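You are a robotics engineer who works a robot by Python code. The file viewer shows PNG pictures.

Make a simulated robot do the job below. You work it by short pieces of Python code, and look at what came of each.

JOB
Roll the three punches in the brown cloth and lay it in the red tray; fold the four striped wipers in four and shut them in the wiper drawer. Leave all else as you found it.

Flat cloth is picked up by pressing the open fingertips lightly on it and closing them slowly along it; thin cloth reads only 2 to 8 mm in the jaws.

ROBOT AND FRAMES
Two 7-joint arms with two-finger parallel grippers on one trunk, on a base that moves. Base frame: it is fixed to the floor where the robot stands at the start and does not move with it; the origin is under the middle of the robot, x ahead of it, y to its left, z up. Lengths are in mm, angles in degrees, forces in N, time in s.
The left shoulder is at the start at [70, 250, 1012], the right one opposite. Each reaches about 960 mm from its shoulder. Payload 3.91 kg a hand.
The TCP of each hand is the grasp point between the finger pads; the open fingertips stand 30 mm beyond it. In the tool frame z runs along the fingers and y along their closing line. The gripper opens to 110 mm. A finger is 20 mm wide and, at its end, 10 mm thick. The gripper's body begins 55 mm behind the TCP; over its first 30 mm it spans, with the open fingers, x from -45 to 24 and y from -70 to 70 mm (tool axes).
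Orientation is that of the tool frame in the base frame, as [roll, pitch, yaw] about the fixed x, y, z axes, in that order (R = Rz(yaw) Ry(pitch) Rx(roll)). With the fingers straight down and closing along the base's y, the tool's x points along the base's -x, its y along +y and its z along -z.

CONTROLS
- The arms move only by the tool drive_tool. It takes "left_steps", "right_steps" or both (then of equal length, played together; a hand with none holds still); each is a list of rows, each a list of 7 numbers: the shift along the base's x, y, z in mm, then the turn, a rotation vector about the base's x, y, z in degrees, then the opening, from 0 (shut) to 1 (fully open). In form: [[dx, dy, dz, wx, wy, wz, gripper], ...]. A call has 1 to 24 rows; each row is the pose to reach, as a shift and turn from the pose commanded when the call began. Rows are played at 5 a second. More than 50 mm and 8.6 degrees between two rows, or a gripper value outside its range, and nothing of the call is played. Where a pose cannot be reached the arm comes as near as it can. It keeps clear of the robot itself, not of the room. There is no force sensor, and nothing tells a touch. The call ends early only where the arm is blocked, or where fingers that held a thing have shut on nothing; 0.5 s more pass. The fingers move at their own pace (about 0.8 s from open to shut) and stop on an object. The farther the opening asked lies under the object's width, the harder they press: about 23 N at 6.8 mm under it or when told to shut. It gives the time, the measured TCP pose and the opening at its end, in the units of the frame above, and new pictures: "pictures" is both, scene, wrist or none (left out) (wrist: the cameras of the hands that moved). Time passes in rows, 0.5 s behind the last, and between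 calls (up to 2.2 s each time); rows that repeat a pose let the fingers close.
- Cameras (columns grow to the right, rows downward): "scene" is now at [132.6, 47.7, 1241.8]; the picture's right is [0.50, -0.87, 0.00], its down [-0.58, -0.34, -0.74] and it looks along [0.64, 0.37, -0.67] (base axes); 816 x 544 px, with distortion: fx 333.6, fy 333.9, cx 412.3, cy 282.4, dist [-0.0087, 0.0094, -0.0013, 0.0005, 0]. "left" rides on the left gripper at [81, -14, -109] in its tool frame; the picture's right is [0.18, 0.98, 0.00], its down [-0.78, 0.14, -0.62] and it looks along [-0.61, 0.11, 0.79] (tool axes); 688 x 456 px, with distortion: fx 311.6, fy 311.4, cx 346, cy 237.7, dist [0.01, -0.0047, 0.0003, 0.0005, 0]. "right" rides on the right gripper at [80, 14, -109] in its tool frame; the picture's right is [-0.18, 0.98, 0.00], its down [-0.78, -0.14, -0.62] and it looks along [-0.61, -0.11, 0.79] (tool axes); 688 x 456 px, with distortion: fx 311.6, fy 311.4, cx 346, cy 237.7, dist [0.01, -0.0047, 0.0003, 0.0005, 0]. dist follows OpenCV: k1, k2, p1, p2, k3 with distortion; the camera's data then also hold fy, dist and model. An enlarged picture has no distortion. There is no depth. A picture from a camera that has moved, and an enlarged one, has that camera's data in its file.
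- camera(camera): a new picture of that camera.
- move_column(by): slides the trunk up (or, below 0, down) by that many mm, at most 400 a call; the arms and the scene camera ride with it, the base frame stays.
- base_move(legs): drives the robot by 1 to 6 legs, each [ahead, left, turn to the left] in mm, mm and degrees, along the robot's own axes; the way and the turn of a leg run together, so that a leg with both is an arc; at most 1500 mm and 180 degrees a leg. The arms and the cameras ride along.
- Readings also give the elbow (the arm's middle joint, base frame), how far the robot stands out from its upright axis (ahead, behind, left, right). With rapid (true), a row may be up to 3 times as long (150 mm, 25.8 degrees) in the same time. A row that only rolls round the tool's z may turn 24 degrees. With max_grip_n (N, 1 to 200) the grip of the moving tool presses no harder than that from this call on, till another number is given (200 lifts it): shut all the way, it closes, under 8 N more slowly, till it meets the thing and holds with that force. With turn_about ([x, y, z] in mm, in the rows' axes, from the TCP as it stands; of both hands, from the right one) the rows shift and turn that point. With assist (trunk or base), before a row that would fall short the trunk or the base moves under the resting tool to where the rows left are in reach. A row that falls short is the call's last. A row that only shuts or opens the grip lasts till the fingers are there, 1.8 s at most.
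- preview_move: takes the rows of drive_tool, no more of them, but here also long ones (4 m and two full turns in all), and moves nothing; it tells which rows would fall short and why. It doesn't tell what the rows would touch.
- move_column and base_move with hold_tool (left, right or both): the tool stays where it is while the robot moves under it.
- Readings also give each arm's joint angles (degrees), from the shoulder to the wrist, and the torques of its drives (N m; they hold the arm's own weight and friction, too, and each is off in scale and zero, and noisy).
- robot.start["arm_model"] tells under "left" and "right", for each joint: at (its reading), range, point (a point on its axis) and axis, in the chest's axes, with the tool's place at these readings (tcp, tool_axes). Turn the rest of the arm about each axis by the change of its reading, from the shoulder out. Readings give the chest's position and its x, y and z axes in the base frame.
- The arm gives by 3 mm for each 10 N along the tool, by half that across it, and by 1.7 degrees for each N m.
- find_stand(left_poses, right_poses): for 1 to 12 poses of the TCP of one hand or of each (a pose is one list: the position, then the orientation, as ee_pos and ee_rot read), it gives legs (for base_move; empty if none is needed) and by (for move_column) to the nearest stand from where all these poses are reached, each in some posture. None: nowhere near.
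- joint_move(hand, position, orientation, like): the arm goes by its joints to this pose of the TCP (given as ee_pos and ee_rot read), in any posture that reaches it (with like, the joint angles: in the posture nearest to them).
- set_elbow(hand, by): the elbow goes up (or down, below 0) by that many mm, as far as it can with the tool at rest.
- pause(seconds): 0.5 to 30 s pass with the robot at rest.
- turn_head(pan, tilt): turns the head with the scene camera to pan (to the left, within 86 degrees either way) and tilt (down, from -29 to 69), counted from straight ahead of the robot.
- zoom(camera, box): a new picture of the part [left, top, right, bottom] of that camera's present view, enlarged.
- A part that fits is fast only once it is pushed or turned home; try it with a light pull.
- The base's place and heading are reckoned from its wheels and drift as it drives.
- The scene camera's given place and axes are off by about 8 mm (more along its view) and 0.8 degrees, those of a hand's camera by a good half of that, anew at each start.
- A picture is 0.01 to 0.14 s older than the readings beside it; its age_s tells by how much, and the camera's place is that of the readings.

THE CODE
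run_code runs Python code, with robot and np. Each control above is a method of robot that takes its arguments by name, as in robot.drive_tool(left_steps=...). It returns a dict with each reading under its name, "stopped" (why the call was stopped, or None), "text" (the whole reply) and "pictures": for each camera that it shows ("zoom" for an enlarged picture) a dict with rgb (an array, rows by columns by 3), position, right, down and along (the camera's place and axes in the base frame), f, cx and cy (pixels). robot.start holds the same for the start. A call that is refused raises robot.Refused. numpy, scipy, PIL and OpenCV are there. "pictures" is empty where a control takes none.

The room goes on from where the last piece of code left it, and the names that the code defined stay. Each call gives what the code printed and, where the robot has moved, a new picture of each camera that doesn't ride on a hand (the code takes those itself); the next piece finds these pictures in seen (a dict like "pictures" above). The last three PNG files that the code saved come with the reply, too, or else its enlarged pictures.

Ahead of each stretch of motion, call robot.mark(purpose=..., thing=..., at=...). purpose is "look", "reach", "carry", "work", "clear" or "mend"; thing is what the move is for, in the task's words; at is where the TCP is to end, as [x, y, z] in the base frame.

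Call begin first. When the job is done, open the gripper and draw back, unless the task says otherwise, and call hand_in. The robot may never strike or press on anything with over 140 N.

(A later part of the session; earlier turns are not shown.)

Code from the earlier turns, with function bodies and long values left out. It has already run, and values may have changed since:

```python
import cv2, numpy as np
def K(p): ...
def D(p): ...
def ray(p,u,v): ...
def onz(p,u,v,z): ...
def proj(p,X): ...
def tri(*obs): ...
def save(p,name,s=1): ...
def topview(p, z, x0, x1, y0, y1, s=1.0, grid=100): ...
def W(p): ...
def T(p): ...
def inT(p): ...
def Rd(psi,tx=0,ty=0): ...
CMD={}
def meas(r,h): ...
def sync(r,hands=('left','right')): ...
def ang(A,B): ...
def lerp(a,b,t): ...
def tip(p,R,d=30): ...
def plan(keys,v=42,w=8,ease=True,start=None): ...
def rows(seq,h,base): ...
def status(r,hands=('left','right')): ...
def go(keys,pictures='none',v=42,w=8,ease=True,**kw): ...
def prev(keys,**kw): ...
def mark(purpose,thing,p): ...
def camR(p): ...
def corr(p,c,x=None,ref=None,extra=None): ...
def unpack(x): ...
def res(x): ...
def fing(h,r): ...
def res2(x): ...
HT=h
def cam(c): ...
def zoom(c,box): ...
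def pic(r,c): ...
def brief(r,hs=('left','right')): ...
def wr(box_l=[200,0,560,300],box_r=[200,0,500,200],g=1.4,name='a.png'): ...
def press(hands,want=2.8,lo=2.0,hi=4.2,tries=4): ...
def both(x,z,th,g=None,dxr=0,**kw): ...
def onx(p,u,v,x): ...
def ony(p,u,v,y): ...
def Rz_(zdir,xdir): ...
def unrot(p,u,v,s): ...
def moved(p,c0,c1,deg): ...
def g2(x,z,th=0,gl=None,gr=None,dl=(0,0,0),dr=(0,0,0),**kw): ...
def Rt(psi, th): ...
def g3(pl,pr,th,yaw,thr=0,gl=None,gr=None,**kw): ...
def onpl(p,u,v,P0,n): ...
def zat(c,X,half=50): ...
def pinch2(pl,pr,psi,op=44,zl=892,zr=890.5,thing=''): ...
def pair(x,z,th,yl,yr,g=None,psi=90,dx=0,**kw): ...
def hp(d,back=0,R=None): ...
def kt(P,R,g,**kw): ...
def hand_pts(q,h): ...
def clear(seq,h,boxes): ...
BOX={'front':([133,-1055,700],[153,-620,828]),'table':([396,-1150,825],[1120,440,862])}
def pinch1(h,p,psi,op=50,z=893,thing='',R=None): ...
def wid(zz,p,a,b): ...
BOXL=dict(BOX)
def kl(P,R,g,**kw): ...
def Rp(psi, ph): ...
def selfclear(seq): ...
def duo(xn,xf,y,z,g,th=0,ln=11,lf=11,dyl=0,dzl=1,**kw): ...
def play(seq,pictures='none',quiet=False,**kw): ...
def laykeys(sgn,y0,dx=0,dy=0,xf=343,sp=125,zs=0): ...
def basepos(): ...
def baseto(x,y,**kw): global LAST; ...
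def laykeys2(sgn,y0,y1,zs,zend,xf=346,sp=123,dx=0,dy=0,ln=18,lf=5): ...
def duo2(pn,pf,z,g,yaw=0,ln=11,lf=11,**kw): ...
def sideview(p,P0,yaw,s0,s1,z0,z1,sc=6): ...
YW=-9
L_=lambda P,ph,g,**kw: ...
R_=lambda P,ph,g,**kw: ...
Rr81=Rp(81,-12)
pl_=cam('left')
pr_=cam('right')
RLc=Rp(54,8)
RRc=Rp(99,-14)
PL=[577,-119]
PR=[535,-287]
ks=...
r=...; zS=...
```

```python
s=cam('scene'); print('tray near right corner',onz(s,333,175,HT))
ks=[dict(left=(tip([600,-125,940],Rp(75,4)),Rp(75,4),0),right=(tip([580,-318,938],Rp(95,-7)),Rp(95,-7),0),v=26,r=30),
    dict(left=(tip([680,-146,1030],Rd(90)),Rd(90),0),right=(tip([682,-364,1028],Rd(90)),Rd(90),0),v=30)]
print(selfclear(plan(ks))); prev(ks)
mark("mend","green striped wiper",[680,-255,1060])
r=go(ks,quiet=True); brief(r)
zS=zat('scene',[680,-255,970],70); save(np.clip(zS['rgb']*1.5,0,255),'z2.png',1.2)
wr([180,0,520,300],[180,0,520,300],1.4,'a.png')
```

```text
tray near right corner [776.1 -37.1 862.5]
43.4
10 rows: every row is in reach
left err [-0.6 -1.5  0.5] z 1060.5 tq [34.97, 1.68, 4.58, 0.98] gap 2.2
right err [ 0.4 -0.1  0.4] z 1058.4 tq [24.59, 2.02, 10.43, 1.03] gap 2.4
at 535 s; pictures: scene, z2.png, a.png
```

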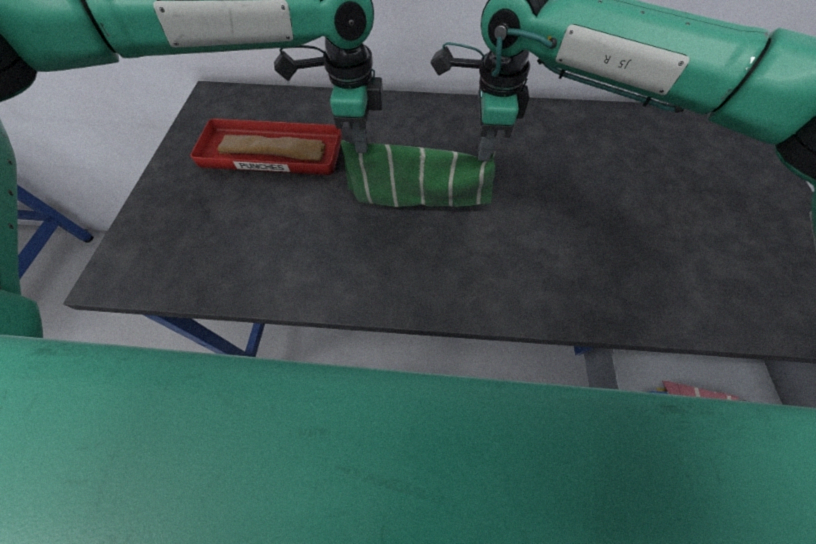

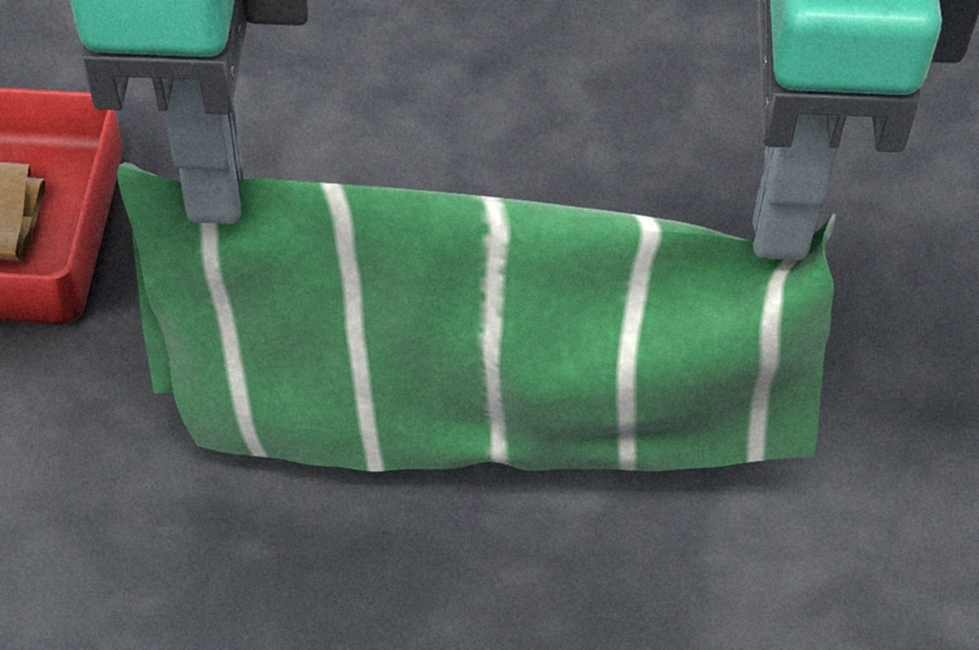

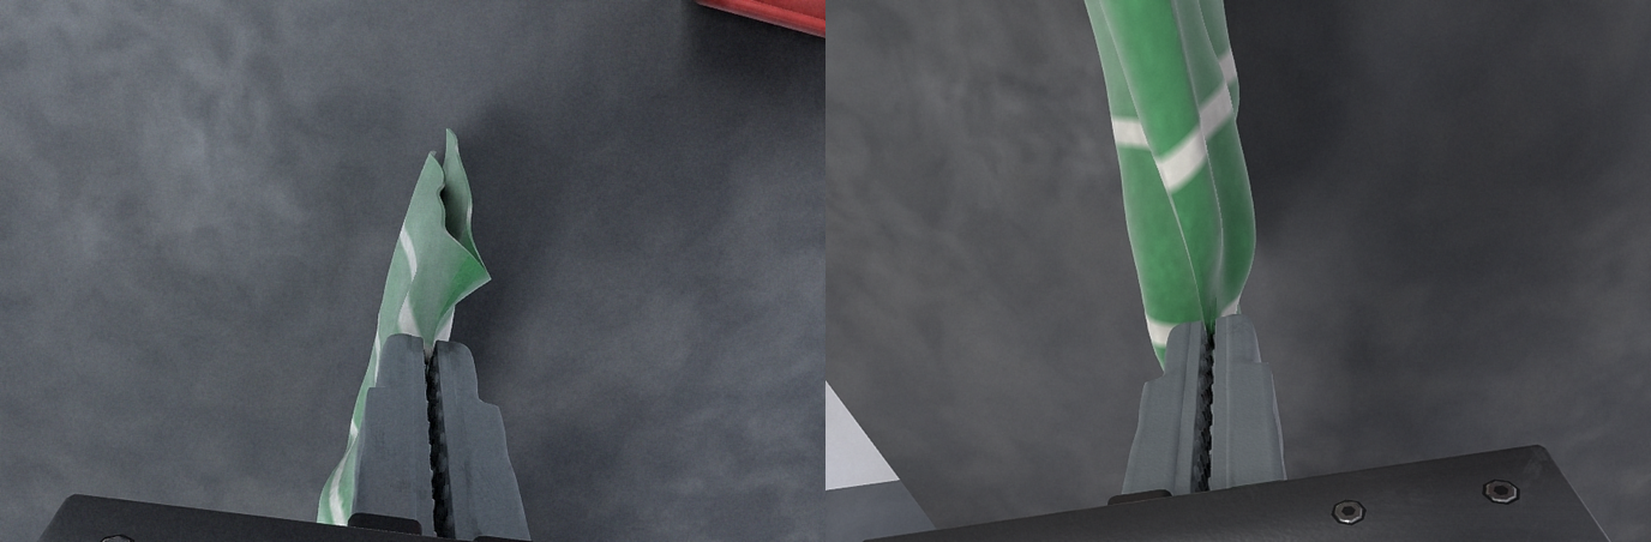

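```python
a,b=wr([180,0,520,300],[180,0,520,300],1.4,'a.png')
print('near layer L corner',tri((a,432/1.2,152/1.2),(zS,198/1.2,445/1.2)))
print('far layer L corner',tri((a,448/1.2,128/1.2),(zS,154/1.2,392/1.2)))
for nm,(u,v) in dict(nearL=(255,457),nearM=(500,462),nearR=(755,461),cornerR=(817,457),topM=(495,198)).items(): print(nm,onx(zS,u/1.2,v/1.2,672))
pr_=cam('right');save(np.clip(pr_['rgb']*1.3,0,255),'r.png',1.5)
```

```text
near layer L corner (array([ 681.6, -118.4,  886.3]), [2.3066737399152344, 2.306673739915218])
far layer L corner (array([ 683.3, -102.5,  919. ]), [2.2083273789962714, 2.2083273789963282])
nearL [ 672.  -145.3  889.3]
nearM [ 672.  -260.9  894.7]
nearR [ 672.  -377.7  904.4]
cornerR [ 672.  -404.9  909.3]
topM [ 672.  -255.  1044.9]
at 535 s; pictures: a.png, r.png
```

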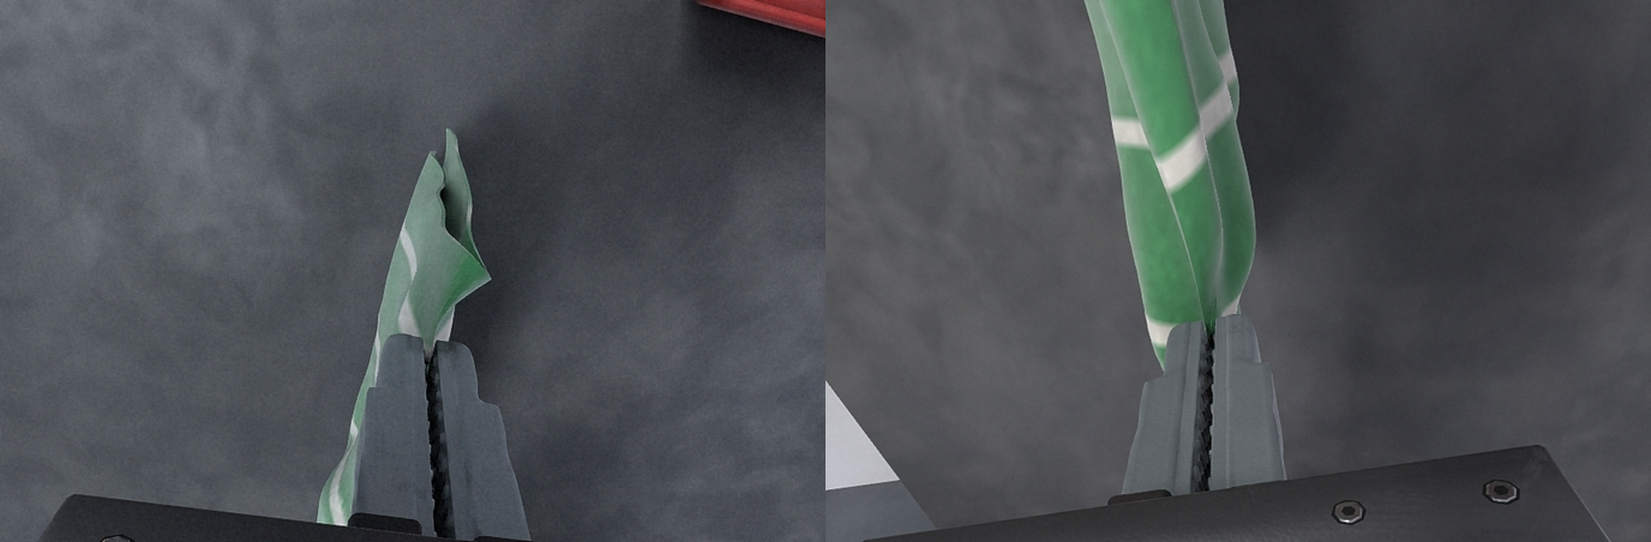

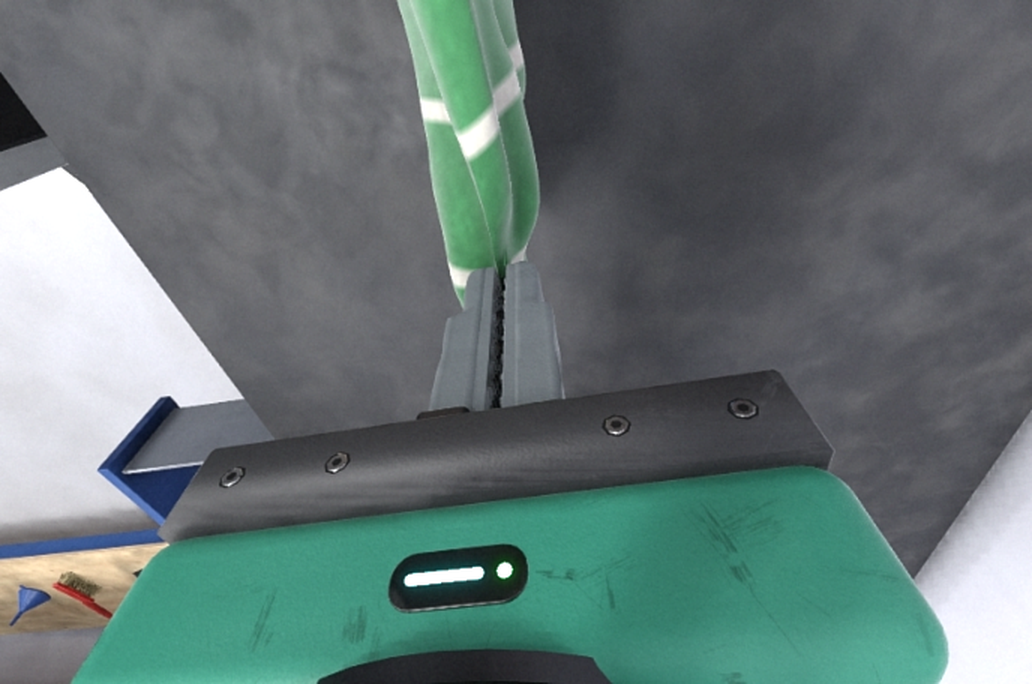

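```python
yl,yr=-144,-367
ks=[pair(680,1008,-3,yl,yr,0,r=15,v=26),pair(570,962,-14,yl,yr,0,r=30,v=26),pair(505,892,-28,yl,yr,0,r=15,v=24),pair(490,880,-30,yl,yr,0,v=20),
    pair(488,880,-28,yl,yr,16,gv=8),pair(462,890,-14,yl,yr,18,v=14,w=7,r=10),pair(465,950,-3,yl,yr,26,v=30)]
sq=plan(ks); print(selfclear(sq),clear(sq,'left',BOXL)['table'],clear(sq,'right',BOX)['table']); prev(ks)
mark("mend","green striped wiper",[480,-255,906])
r=go(ks,quiet=True); brief(r)
zS=zat('scene',[560,-255,870],75); save(np.clip(zS['rgb']*1.5,0,255),'z2.png',1.2)
save(np.clip(topview(zS,HT+4,440,680,-430,-80,3,20)*1.4,0,255),'t.png',1.1)
```

```text
50.4 (11.4, 12) (9.4, 12)
18 rows: every row is in reach
left err [-0.3 -0.4 -0.3] z 980.7 tq [25.0, 1.19, 3.2, 3.38] gap 26.7
right err [-0.3 -0.2 -0.7] z 978.3 tq [17.0, 1.96, 8.89, 2.95] gap 26.3
at 540 s; pictures: scene, z2.png, t.png
```

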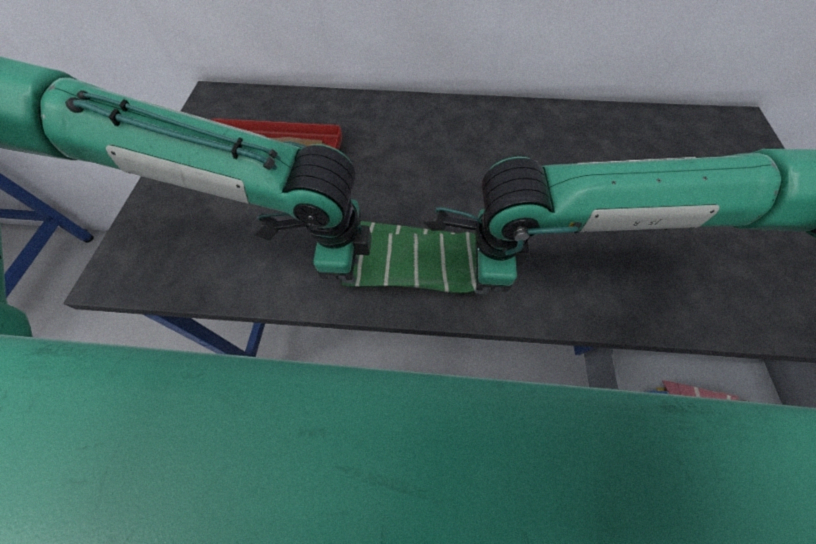

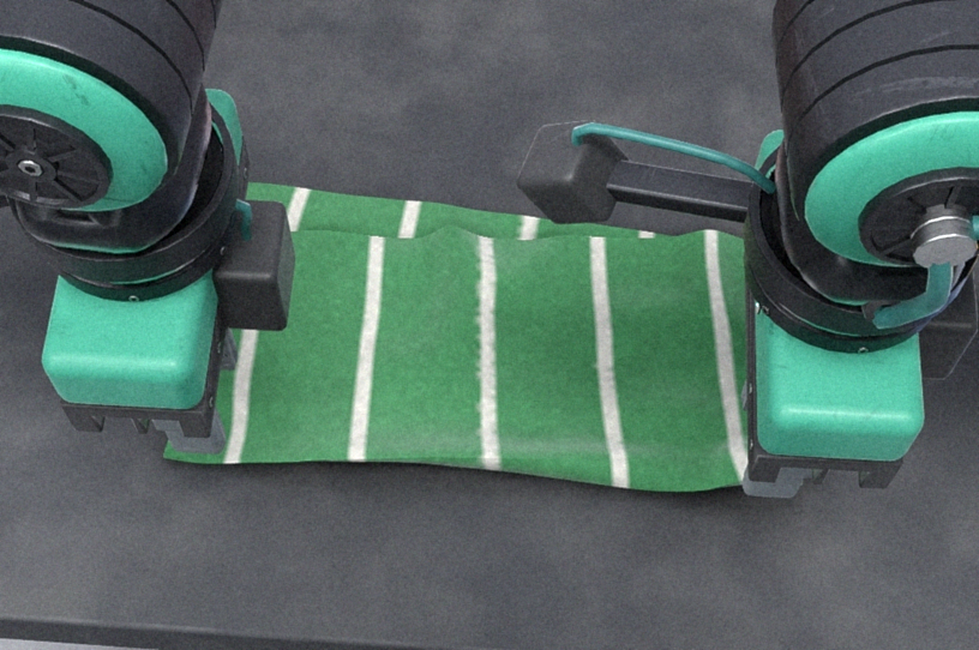

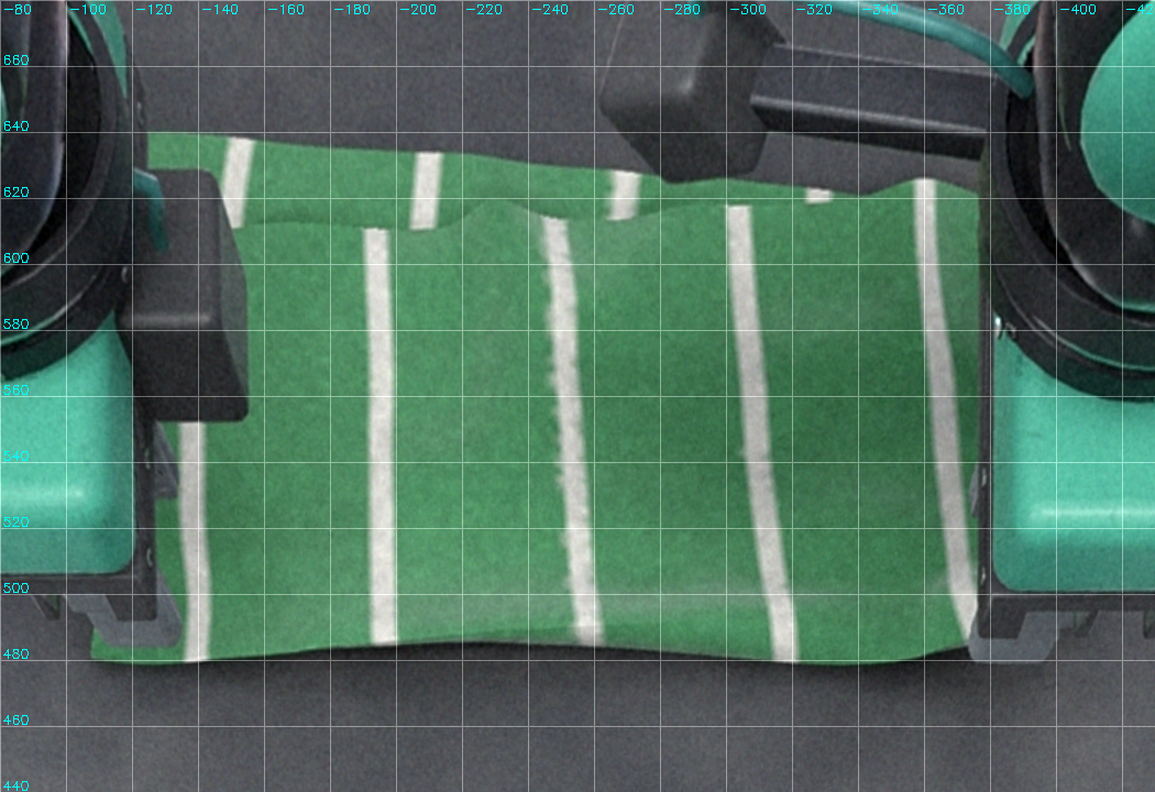

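```python
R=Rd(90)
ks=[dict(left=([632,-146,935],R,0),right=([602,-348,935],R,8),r=20,v=38),dict(left=([632,-146,904],R,0),right=([602,-348,903],R,8),v=22),dict(left=([632,-146,891],R,0),right=([602,-348,892],R,8),v=8)]
print(selfclear(plan(ks))); prev(ks)
mark("mend","green striped wiper",[596,-371,892])
r=go(ks,quiet=True); press(['left'],3.8,3,5.5); press(['right'],2,1.3,3.0); 
r=go([dict(right=(CMD['right'][0]+[-6,-23,0],R,8),v=6)],quiet=True); brief(r)
zS=zat('scene',[560,-255,870],75); save(np.clip(zS['rgb']*1.5,0,255),'z2.png',1.2)
pl_=cam('left');pr_=cam('right')
save(np.clip(topview(zS,HT+4,440,680,-430,-80,3,20)*1.4,0,255),'t.png',1.1)
save(np.clip(np.hstack([topview(pl_,HT+3,440,680,-255,-80,3,20)*1.4,topview(pr_,HT+3,440,680,-430,-255,3,20)*1.2]),0,255),'t2.png',1.1)
```

```text
34.4
9 rows: every row is in reach
left err [-0.6 -0.2  4.1] z 895.1 tq [27.24, 0.17, 2.35, 2.36] gap 0.0
right err [-0.3  0.5  2.1] z 895.4 tq [18.76, 3.1, 7.85, 2.64] gap 7.0
left err [-0.4 -0.6  4.1] z 895.1 tq [26.71, 1.45, 1.92, 2.12] gap 0.0
right err [0.4 1.7 2.2] z 895.5 tq [17.92, 4.73, 7.26, 1.77] gap 7.1
at 544 s; pictures: scene, z2.png, t.png, t2.png
```

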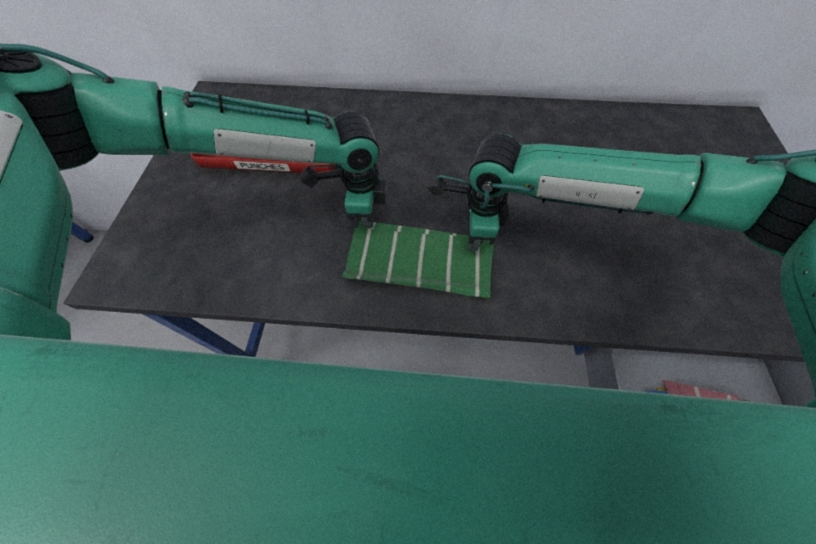

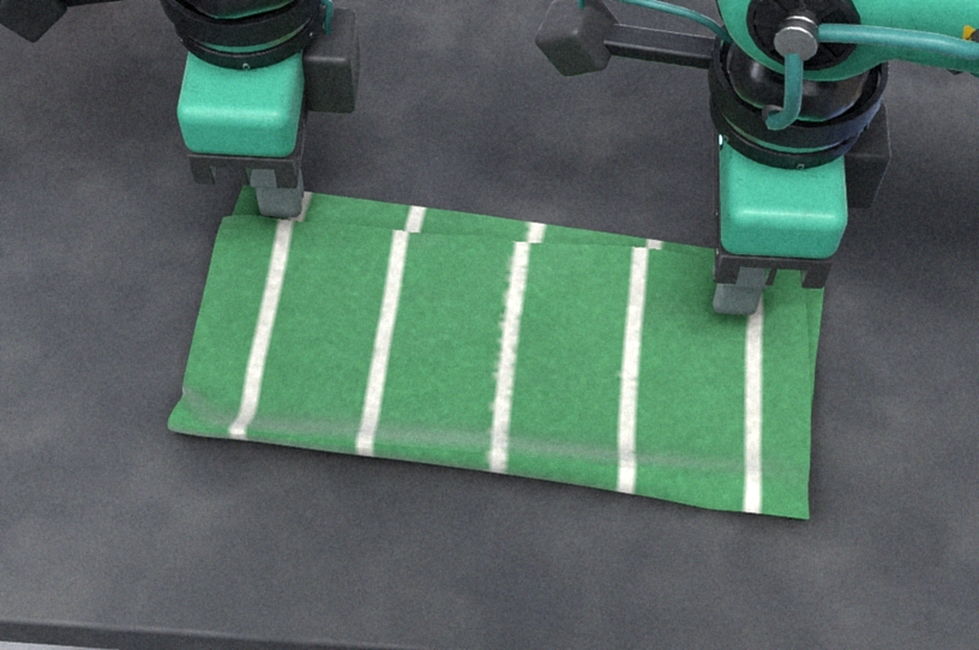

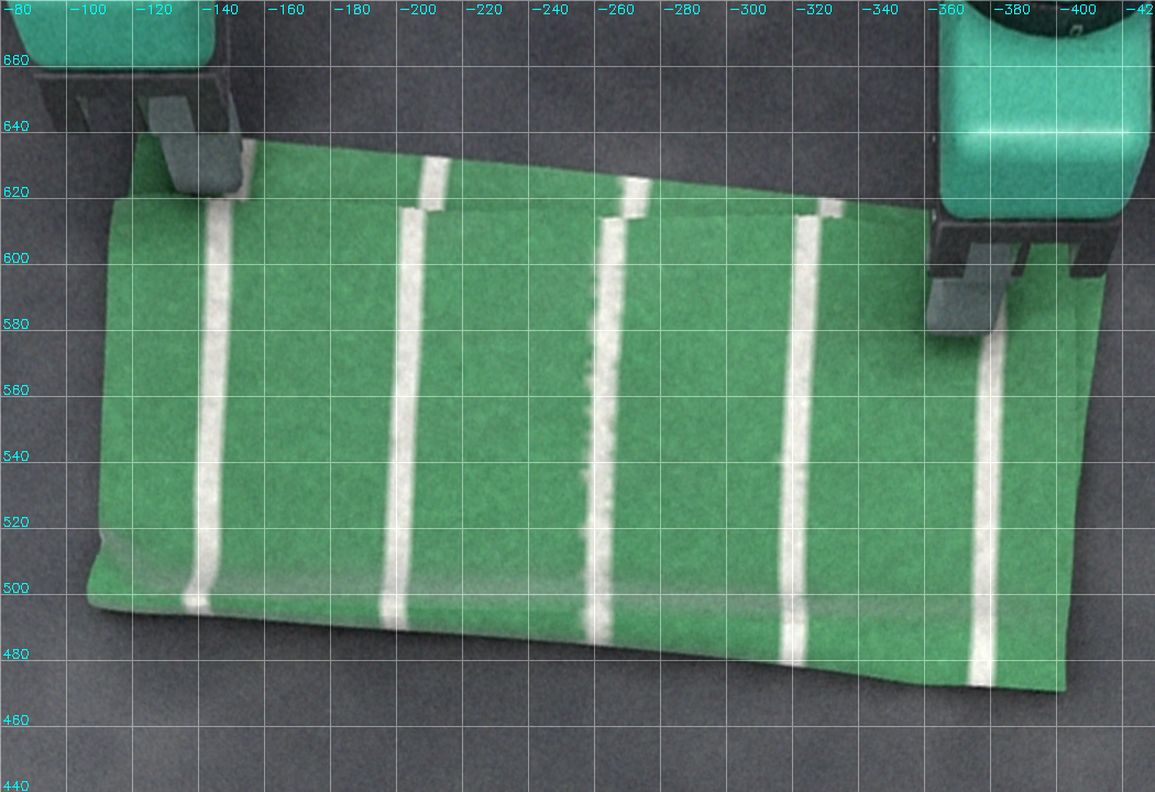

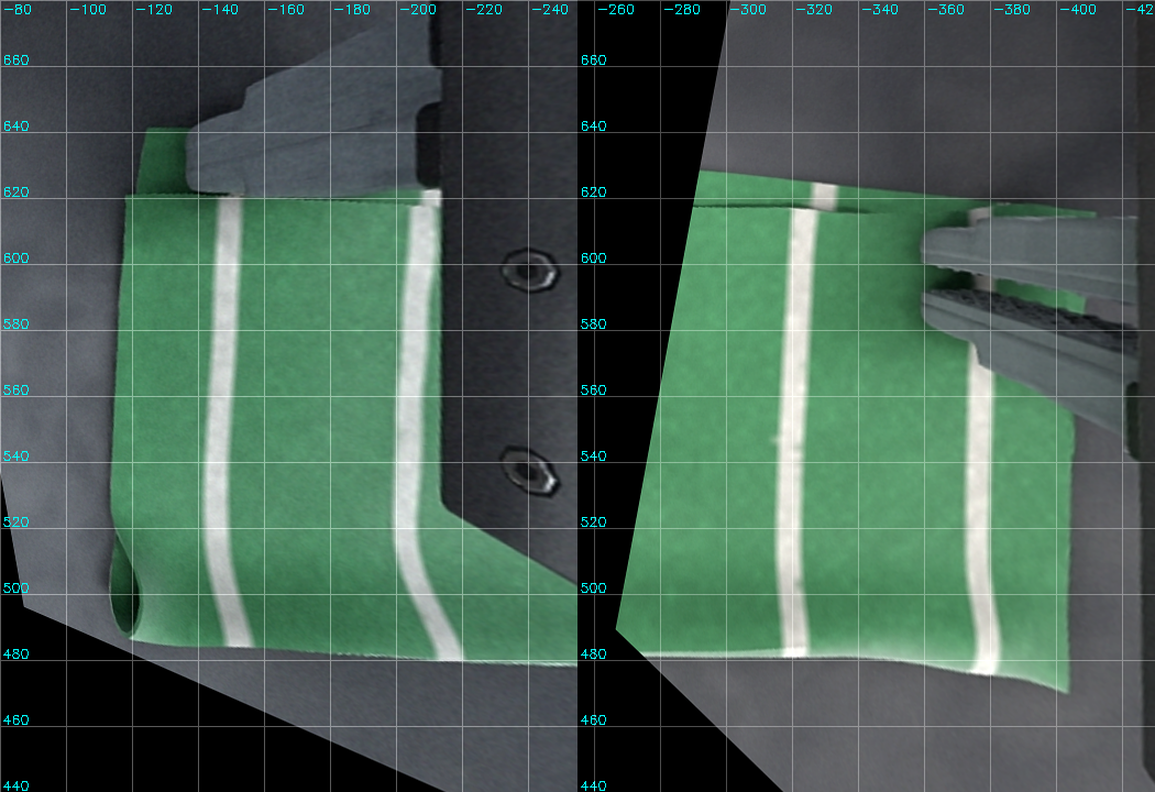

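```python
YW=-3
pl=CMD['left'][0]; pr=CMD['right'][0]
ks=[dict(left=(pl+[0,0,24],Rd(90),0),right=(pr+[0,0,24],Rd(90),8),v=20,r=12),
    dict(left=([525,-175,950],Rp(145,7),30),right=([620,-375,950],Rp(28,3),30),r=40,w=8.3),
    duo2([500,-261],[620,-266],915,46,yaw=YW,ln=12,lf=12,v=35)]
sq=plan(ks); print(selfclear(sq)); prev(ks+[duo2([500,-261],[620,-266],863,46,yaw=YW,ln=12,lf=12)])
if selfclear(sq)>14:
    mark("reach","green striped wiper",[560,-263,895])
    r=go(ks)
    pl_=cam('left');pr_=cam('right')
    save(np.clip(np.vstack([topview(pr_,HT+2,560,670,-440,-80,2.5,10)*1.2,topview(pl_,HT+5,450,600,-440,-80,2.5,10)*1.4]),0,255),'t.png',1.3)
```

```text
26.9
15 rows: every row is in reach
t 547.8 rows 14
 left: pos [ 493.4 -260.4  945.6] err [-0.4  0.2  0.3] angerr 0.2 gap 47.0 q [79, 23, -102, 121, 60, -83, 100]
 right: pos [ 626.3 -266.3  942.6] err [ 0.   0.  -0.7] angerr 0.3 gap 44.2 q [72, 12, -86, 80, -96, 92, 70]
at 548 s; pictures: scene, t.png
```

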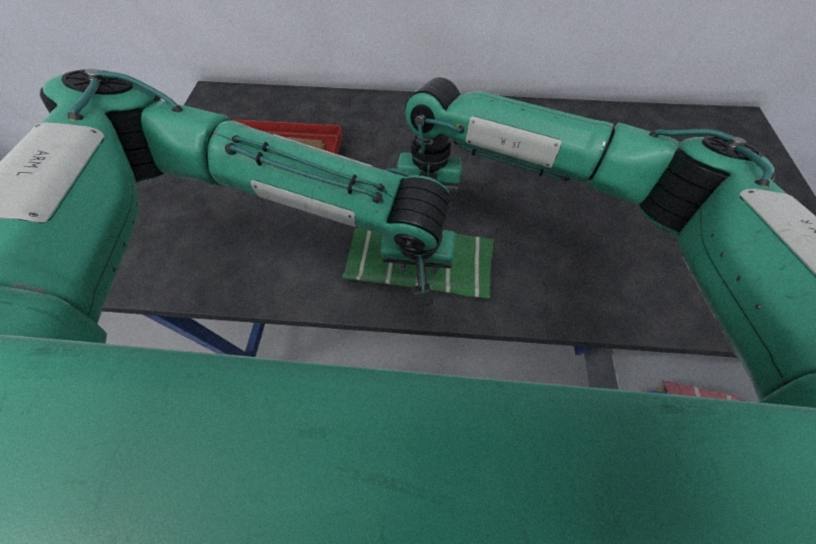

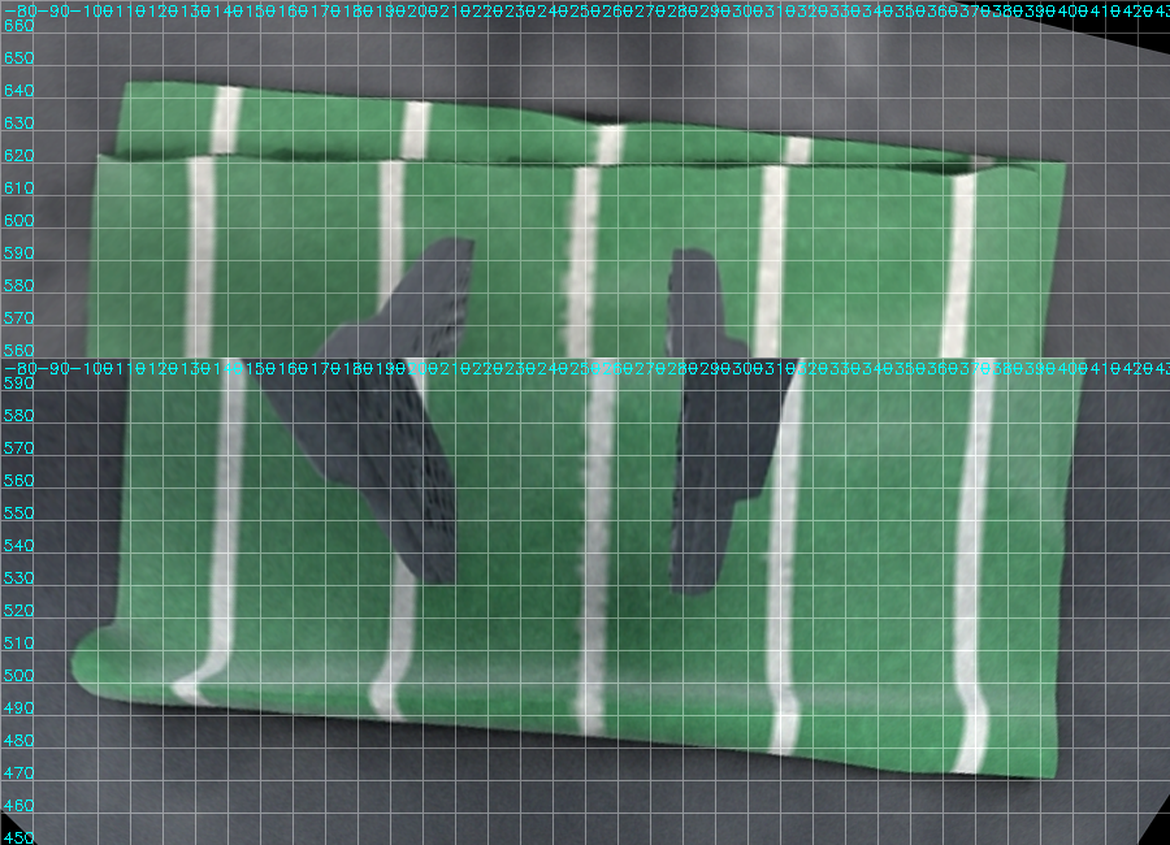

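```python
PN,PF=[501,-261],[622.5,-264]
r=go([duo2(PN,PF,877,46,yaw=YW,ln=12,lf=12,v=24),duo2(PN,PF,863.6,46,yaw=YW,ln=12,lf=12,v=8)],quiet=True)
press(['left','right'],3.3,2.2,5)
mark("work","green striped wiper",[560,-263,960])
r=go([dict(left=(None,None,0),right=(None,None,0),gv=5.5)],ease=False,quiet=True);brief(r)
z=zoom('right',[165,100,525,340]); save(np.clip((z['rgb']/255.)**0.7*255,0,255),'z0.png',1.2)
r=go([duo2([500,-261],[623,-264],915,0,yaw=YW,ln=12,lf=12,v=18)],quiet=True);brief(r)
pl_=cam('left');pr_=cam('right')
save(np.clip(pl_['rgb']*1.4,0,255),'l.png',1.5);save(np.clip((pr_['rgb']/255.)**0.75*255,0,255),'r.png',1.5)
```

```text
left err [-0.5 -0.5  3. ] z 896.9 tq [23.71, 0.13, 2.01, 4.44] gap 46.2
right err [0.4 0.2 3.8] z 895.7 tq [18.53, 0.83, 6.45, 2.29] gap 46.3
left err [-1.1 -0.6  3. ] z 896.9 tq [24.23, 0.67, 2.12, 4.59] gap 2.2
right err [0.6 1.  3.8] z 895.7 tq [18.77, 2.11, 5.94, 1.84] gap 7.0
left err [-0.1  0.7  0.7] z 946.0 tq [27.59, 0.18, 3.75, 4.27] gap 2.2
right err [ 0.4 -0.  -0.4] z 942.9 tq [23.21, 0.06, 10.08, 3.33] gap 3.2
at 559 s; pictures: scene, z0.png, l.png, r.png
```

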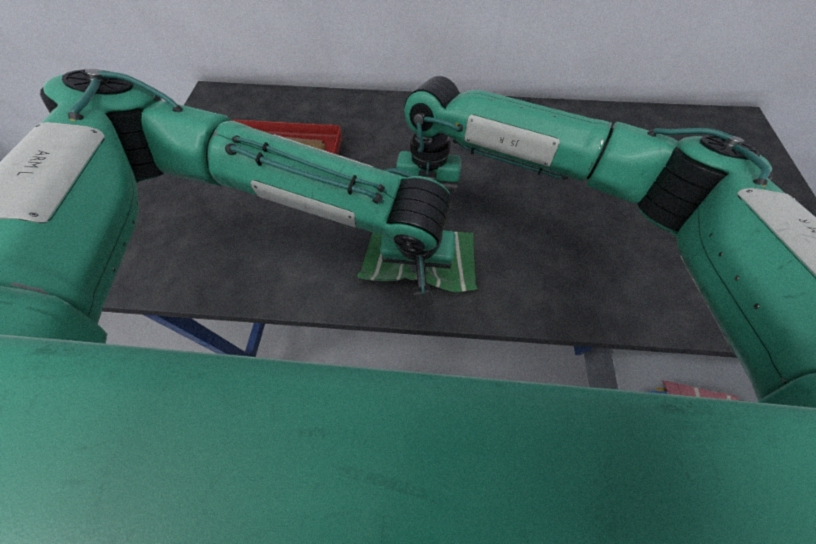

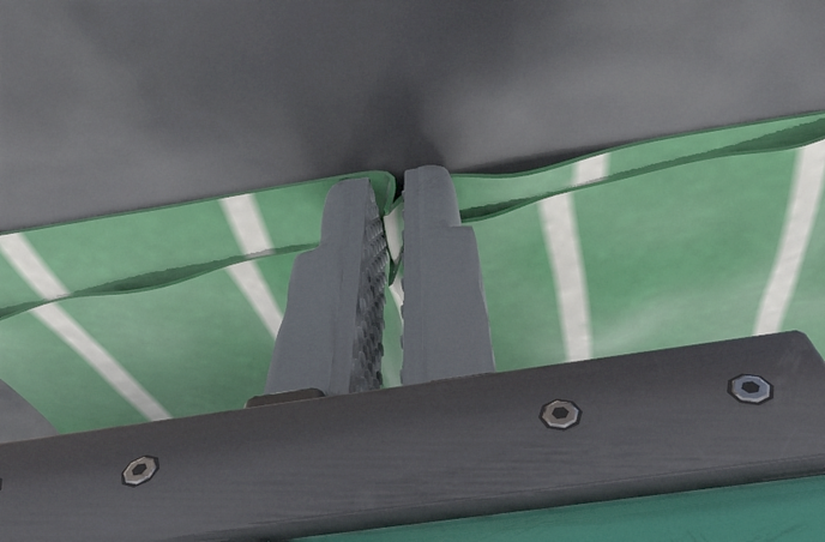

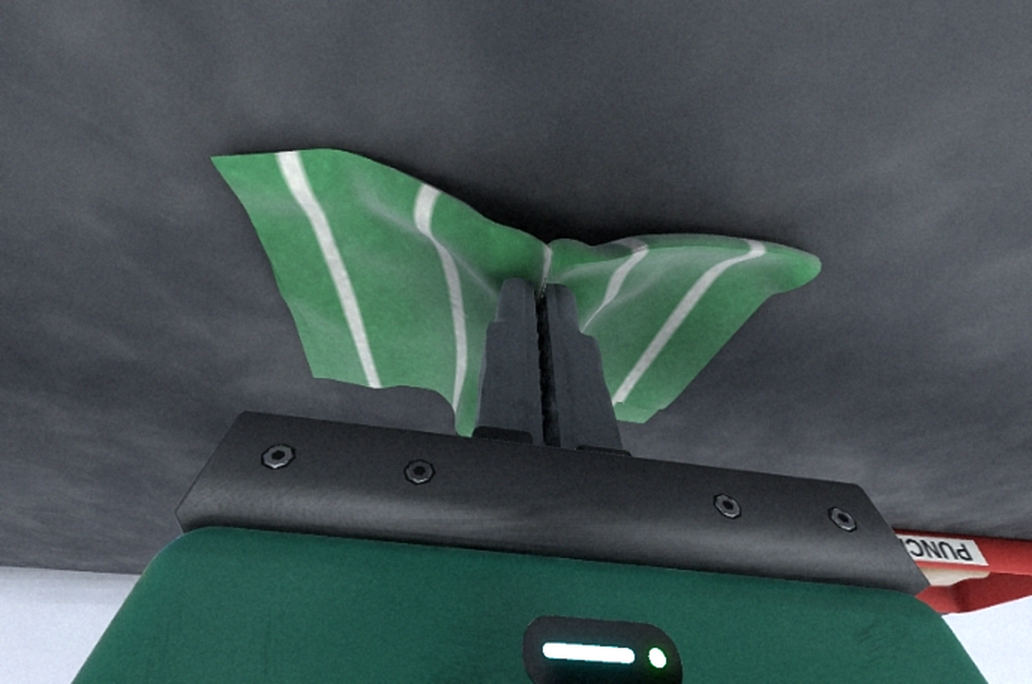

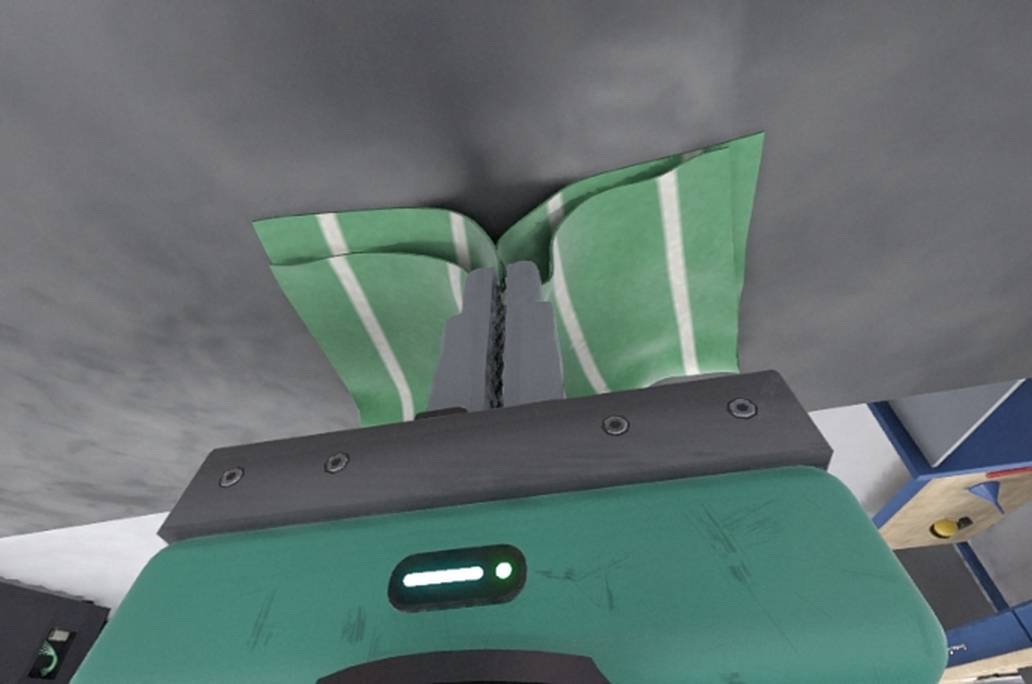

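```python
mark("carry","green striped wiper",[565,-290,1050])
r=go([duo2([500,-262],[623,-263],1003,0,yaw=-2,ln=12,lf=12,v=24,r=15),duo(502,625,-285,1022,0,dyl=-5,v=26)]); brief(r)
pl_=cam('left');pr_=cam('right')
save(np.clip(pl_['rgb']*1.3,0,255),'l.png',1.5);save(np.clip(pr_['rgb']*1.2,0,255),'r.png',1.5)
z=zat('scene',[530,-290,HT+80],55)
save(np.clip(z['rgb']*1.4,0,255),'z.png',1.2)
```

```text
t 560.7 rows 6
 left: pos [ 495.5 -290.4 1052.7] err [-0.8 -0.4  0.3] angerr 0.1 gap 2.2 q [88, 19, -92, 121, 76, -91, 103]
 right: pos [ 631.  -284.7 1050.1] err [ 0.3  0.3 -0.3] angerr 0.2 gap 3.2 q [80, 14, -81, 85, -90, 100, 70]
left err [-0.8 -0.4  0.3] z 1052.7 tq [29.1, 1.21, 4.32, 2.72] gap 2.2
right err [ 0.3  0.3 -0.3] z 1050.1 tq [24.55, 0.78, 10.65, 2.45] gap 3.2
at 563 s; pictures: scene, l.png, r.png, z.png
```

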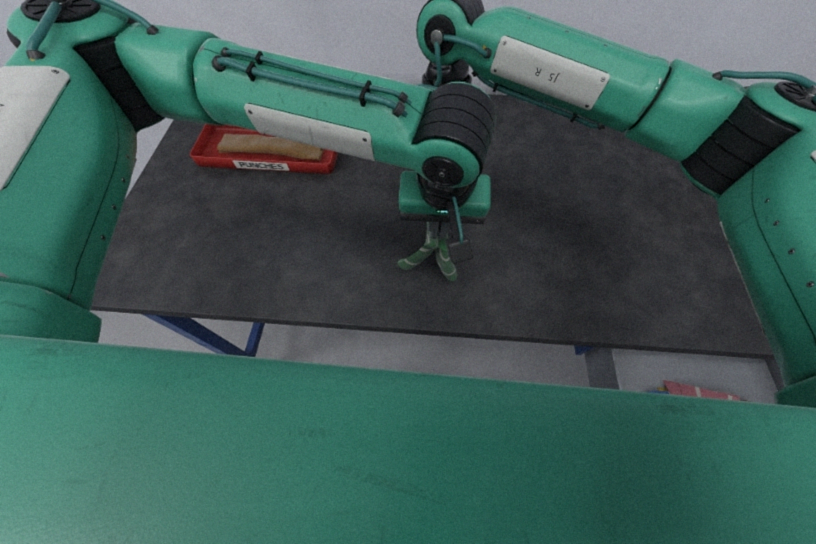

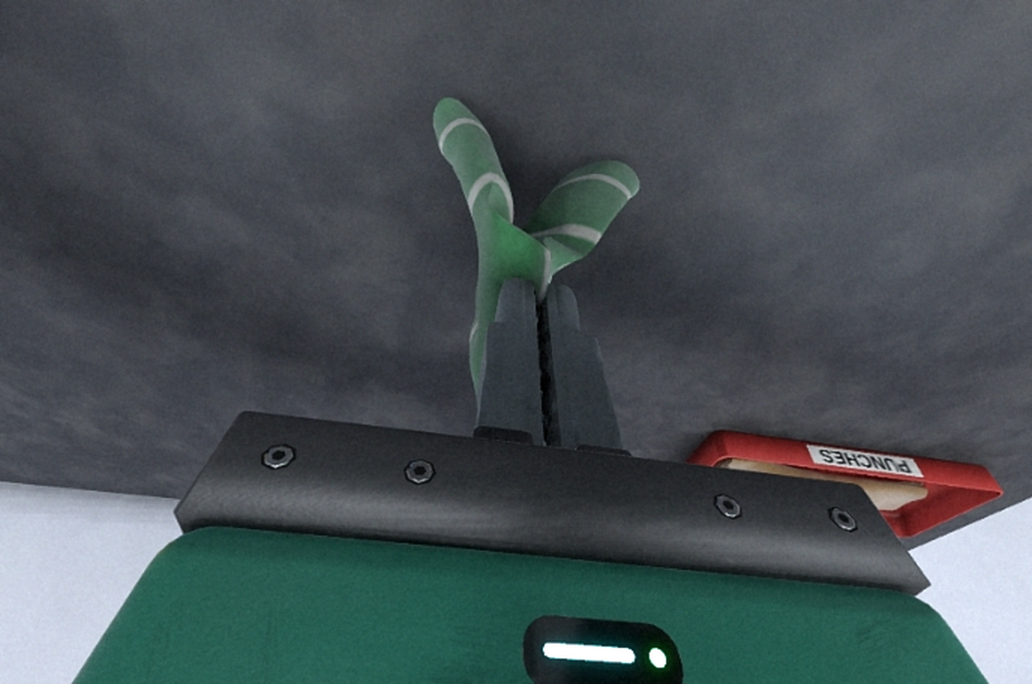

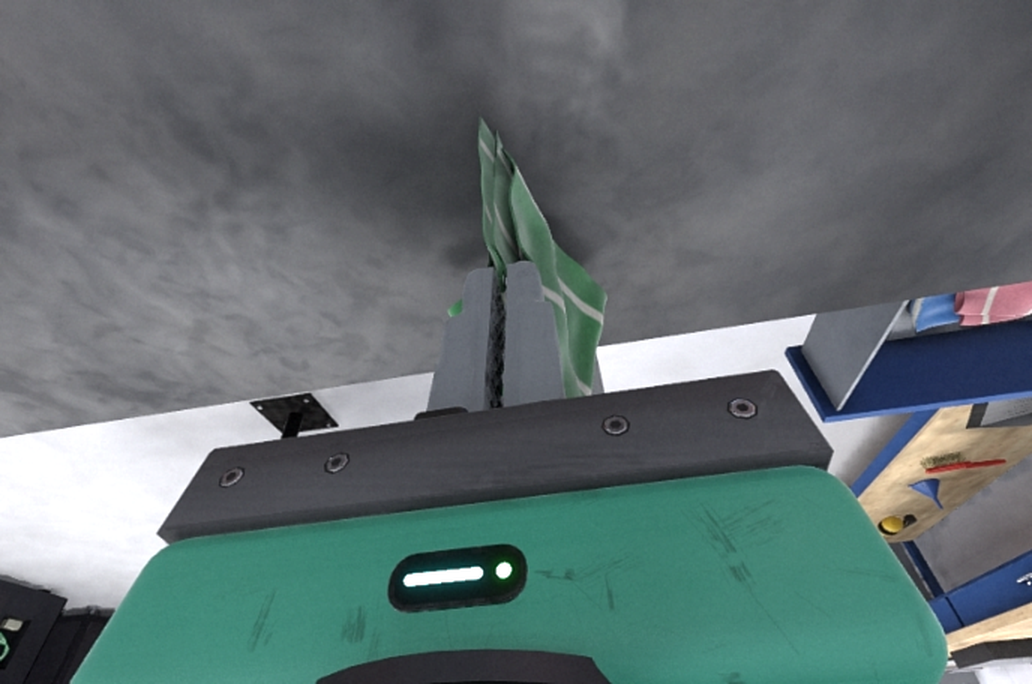

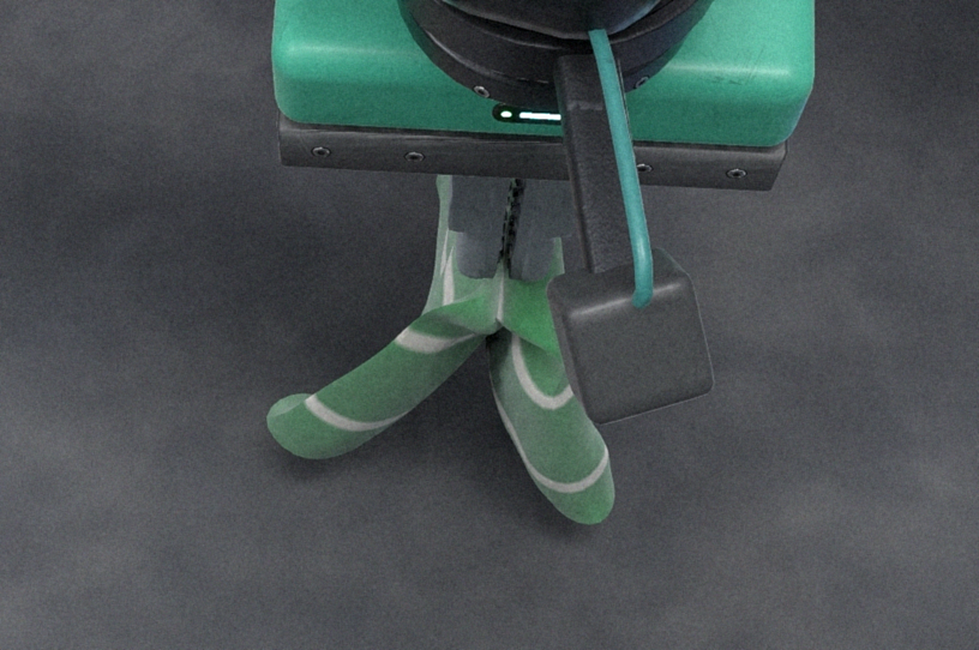

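```python
zpile=zat('right',[250,-850,750],45)
mark("carry","green striped wiper",[345,-770,1050])
r=baseto(-156,-762)
pl_=cam('left');pr_=cam('right')
z=zat('scene',[270,-840,740],55); save(np.clip(z['rgb']*1.5,0,255),'z.png',1.2)
save(np.clip(pl_['rgb']*1.3,0,255),'l.png',1.5)
save(np.clip(pr_['rgb']*1.2,0,255),'r.png',1.5)
```

```text
base None (array([-152.1, -758.8]), 12.9) [ 282.7 -771.2 1052.7] [ 417.6 -765.5 1049.8]
at 568 s; pictures: scene, z.png, l.png, r.png
```

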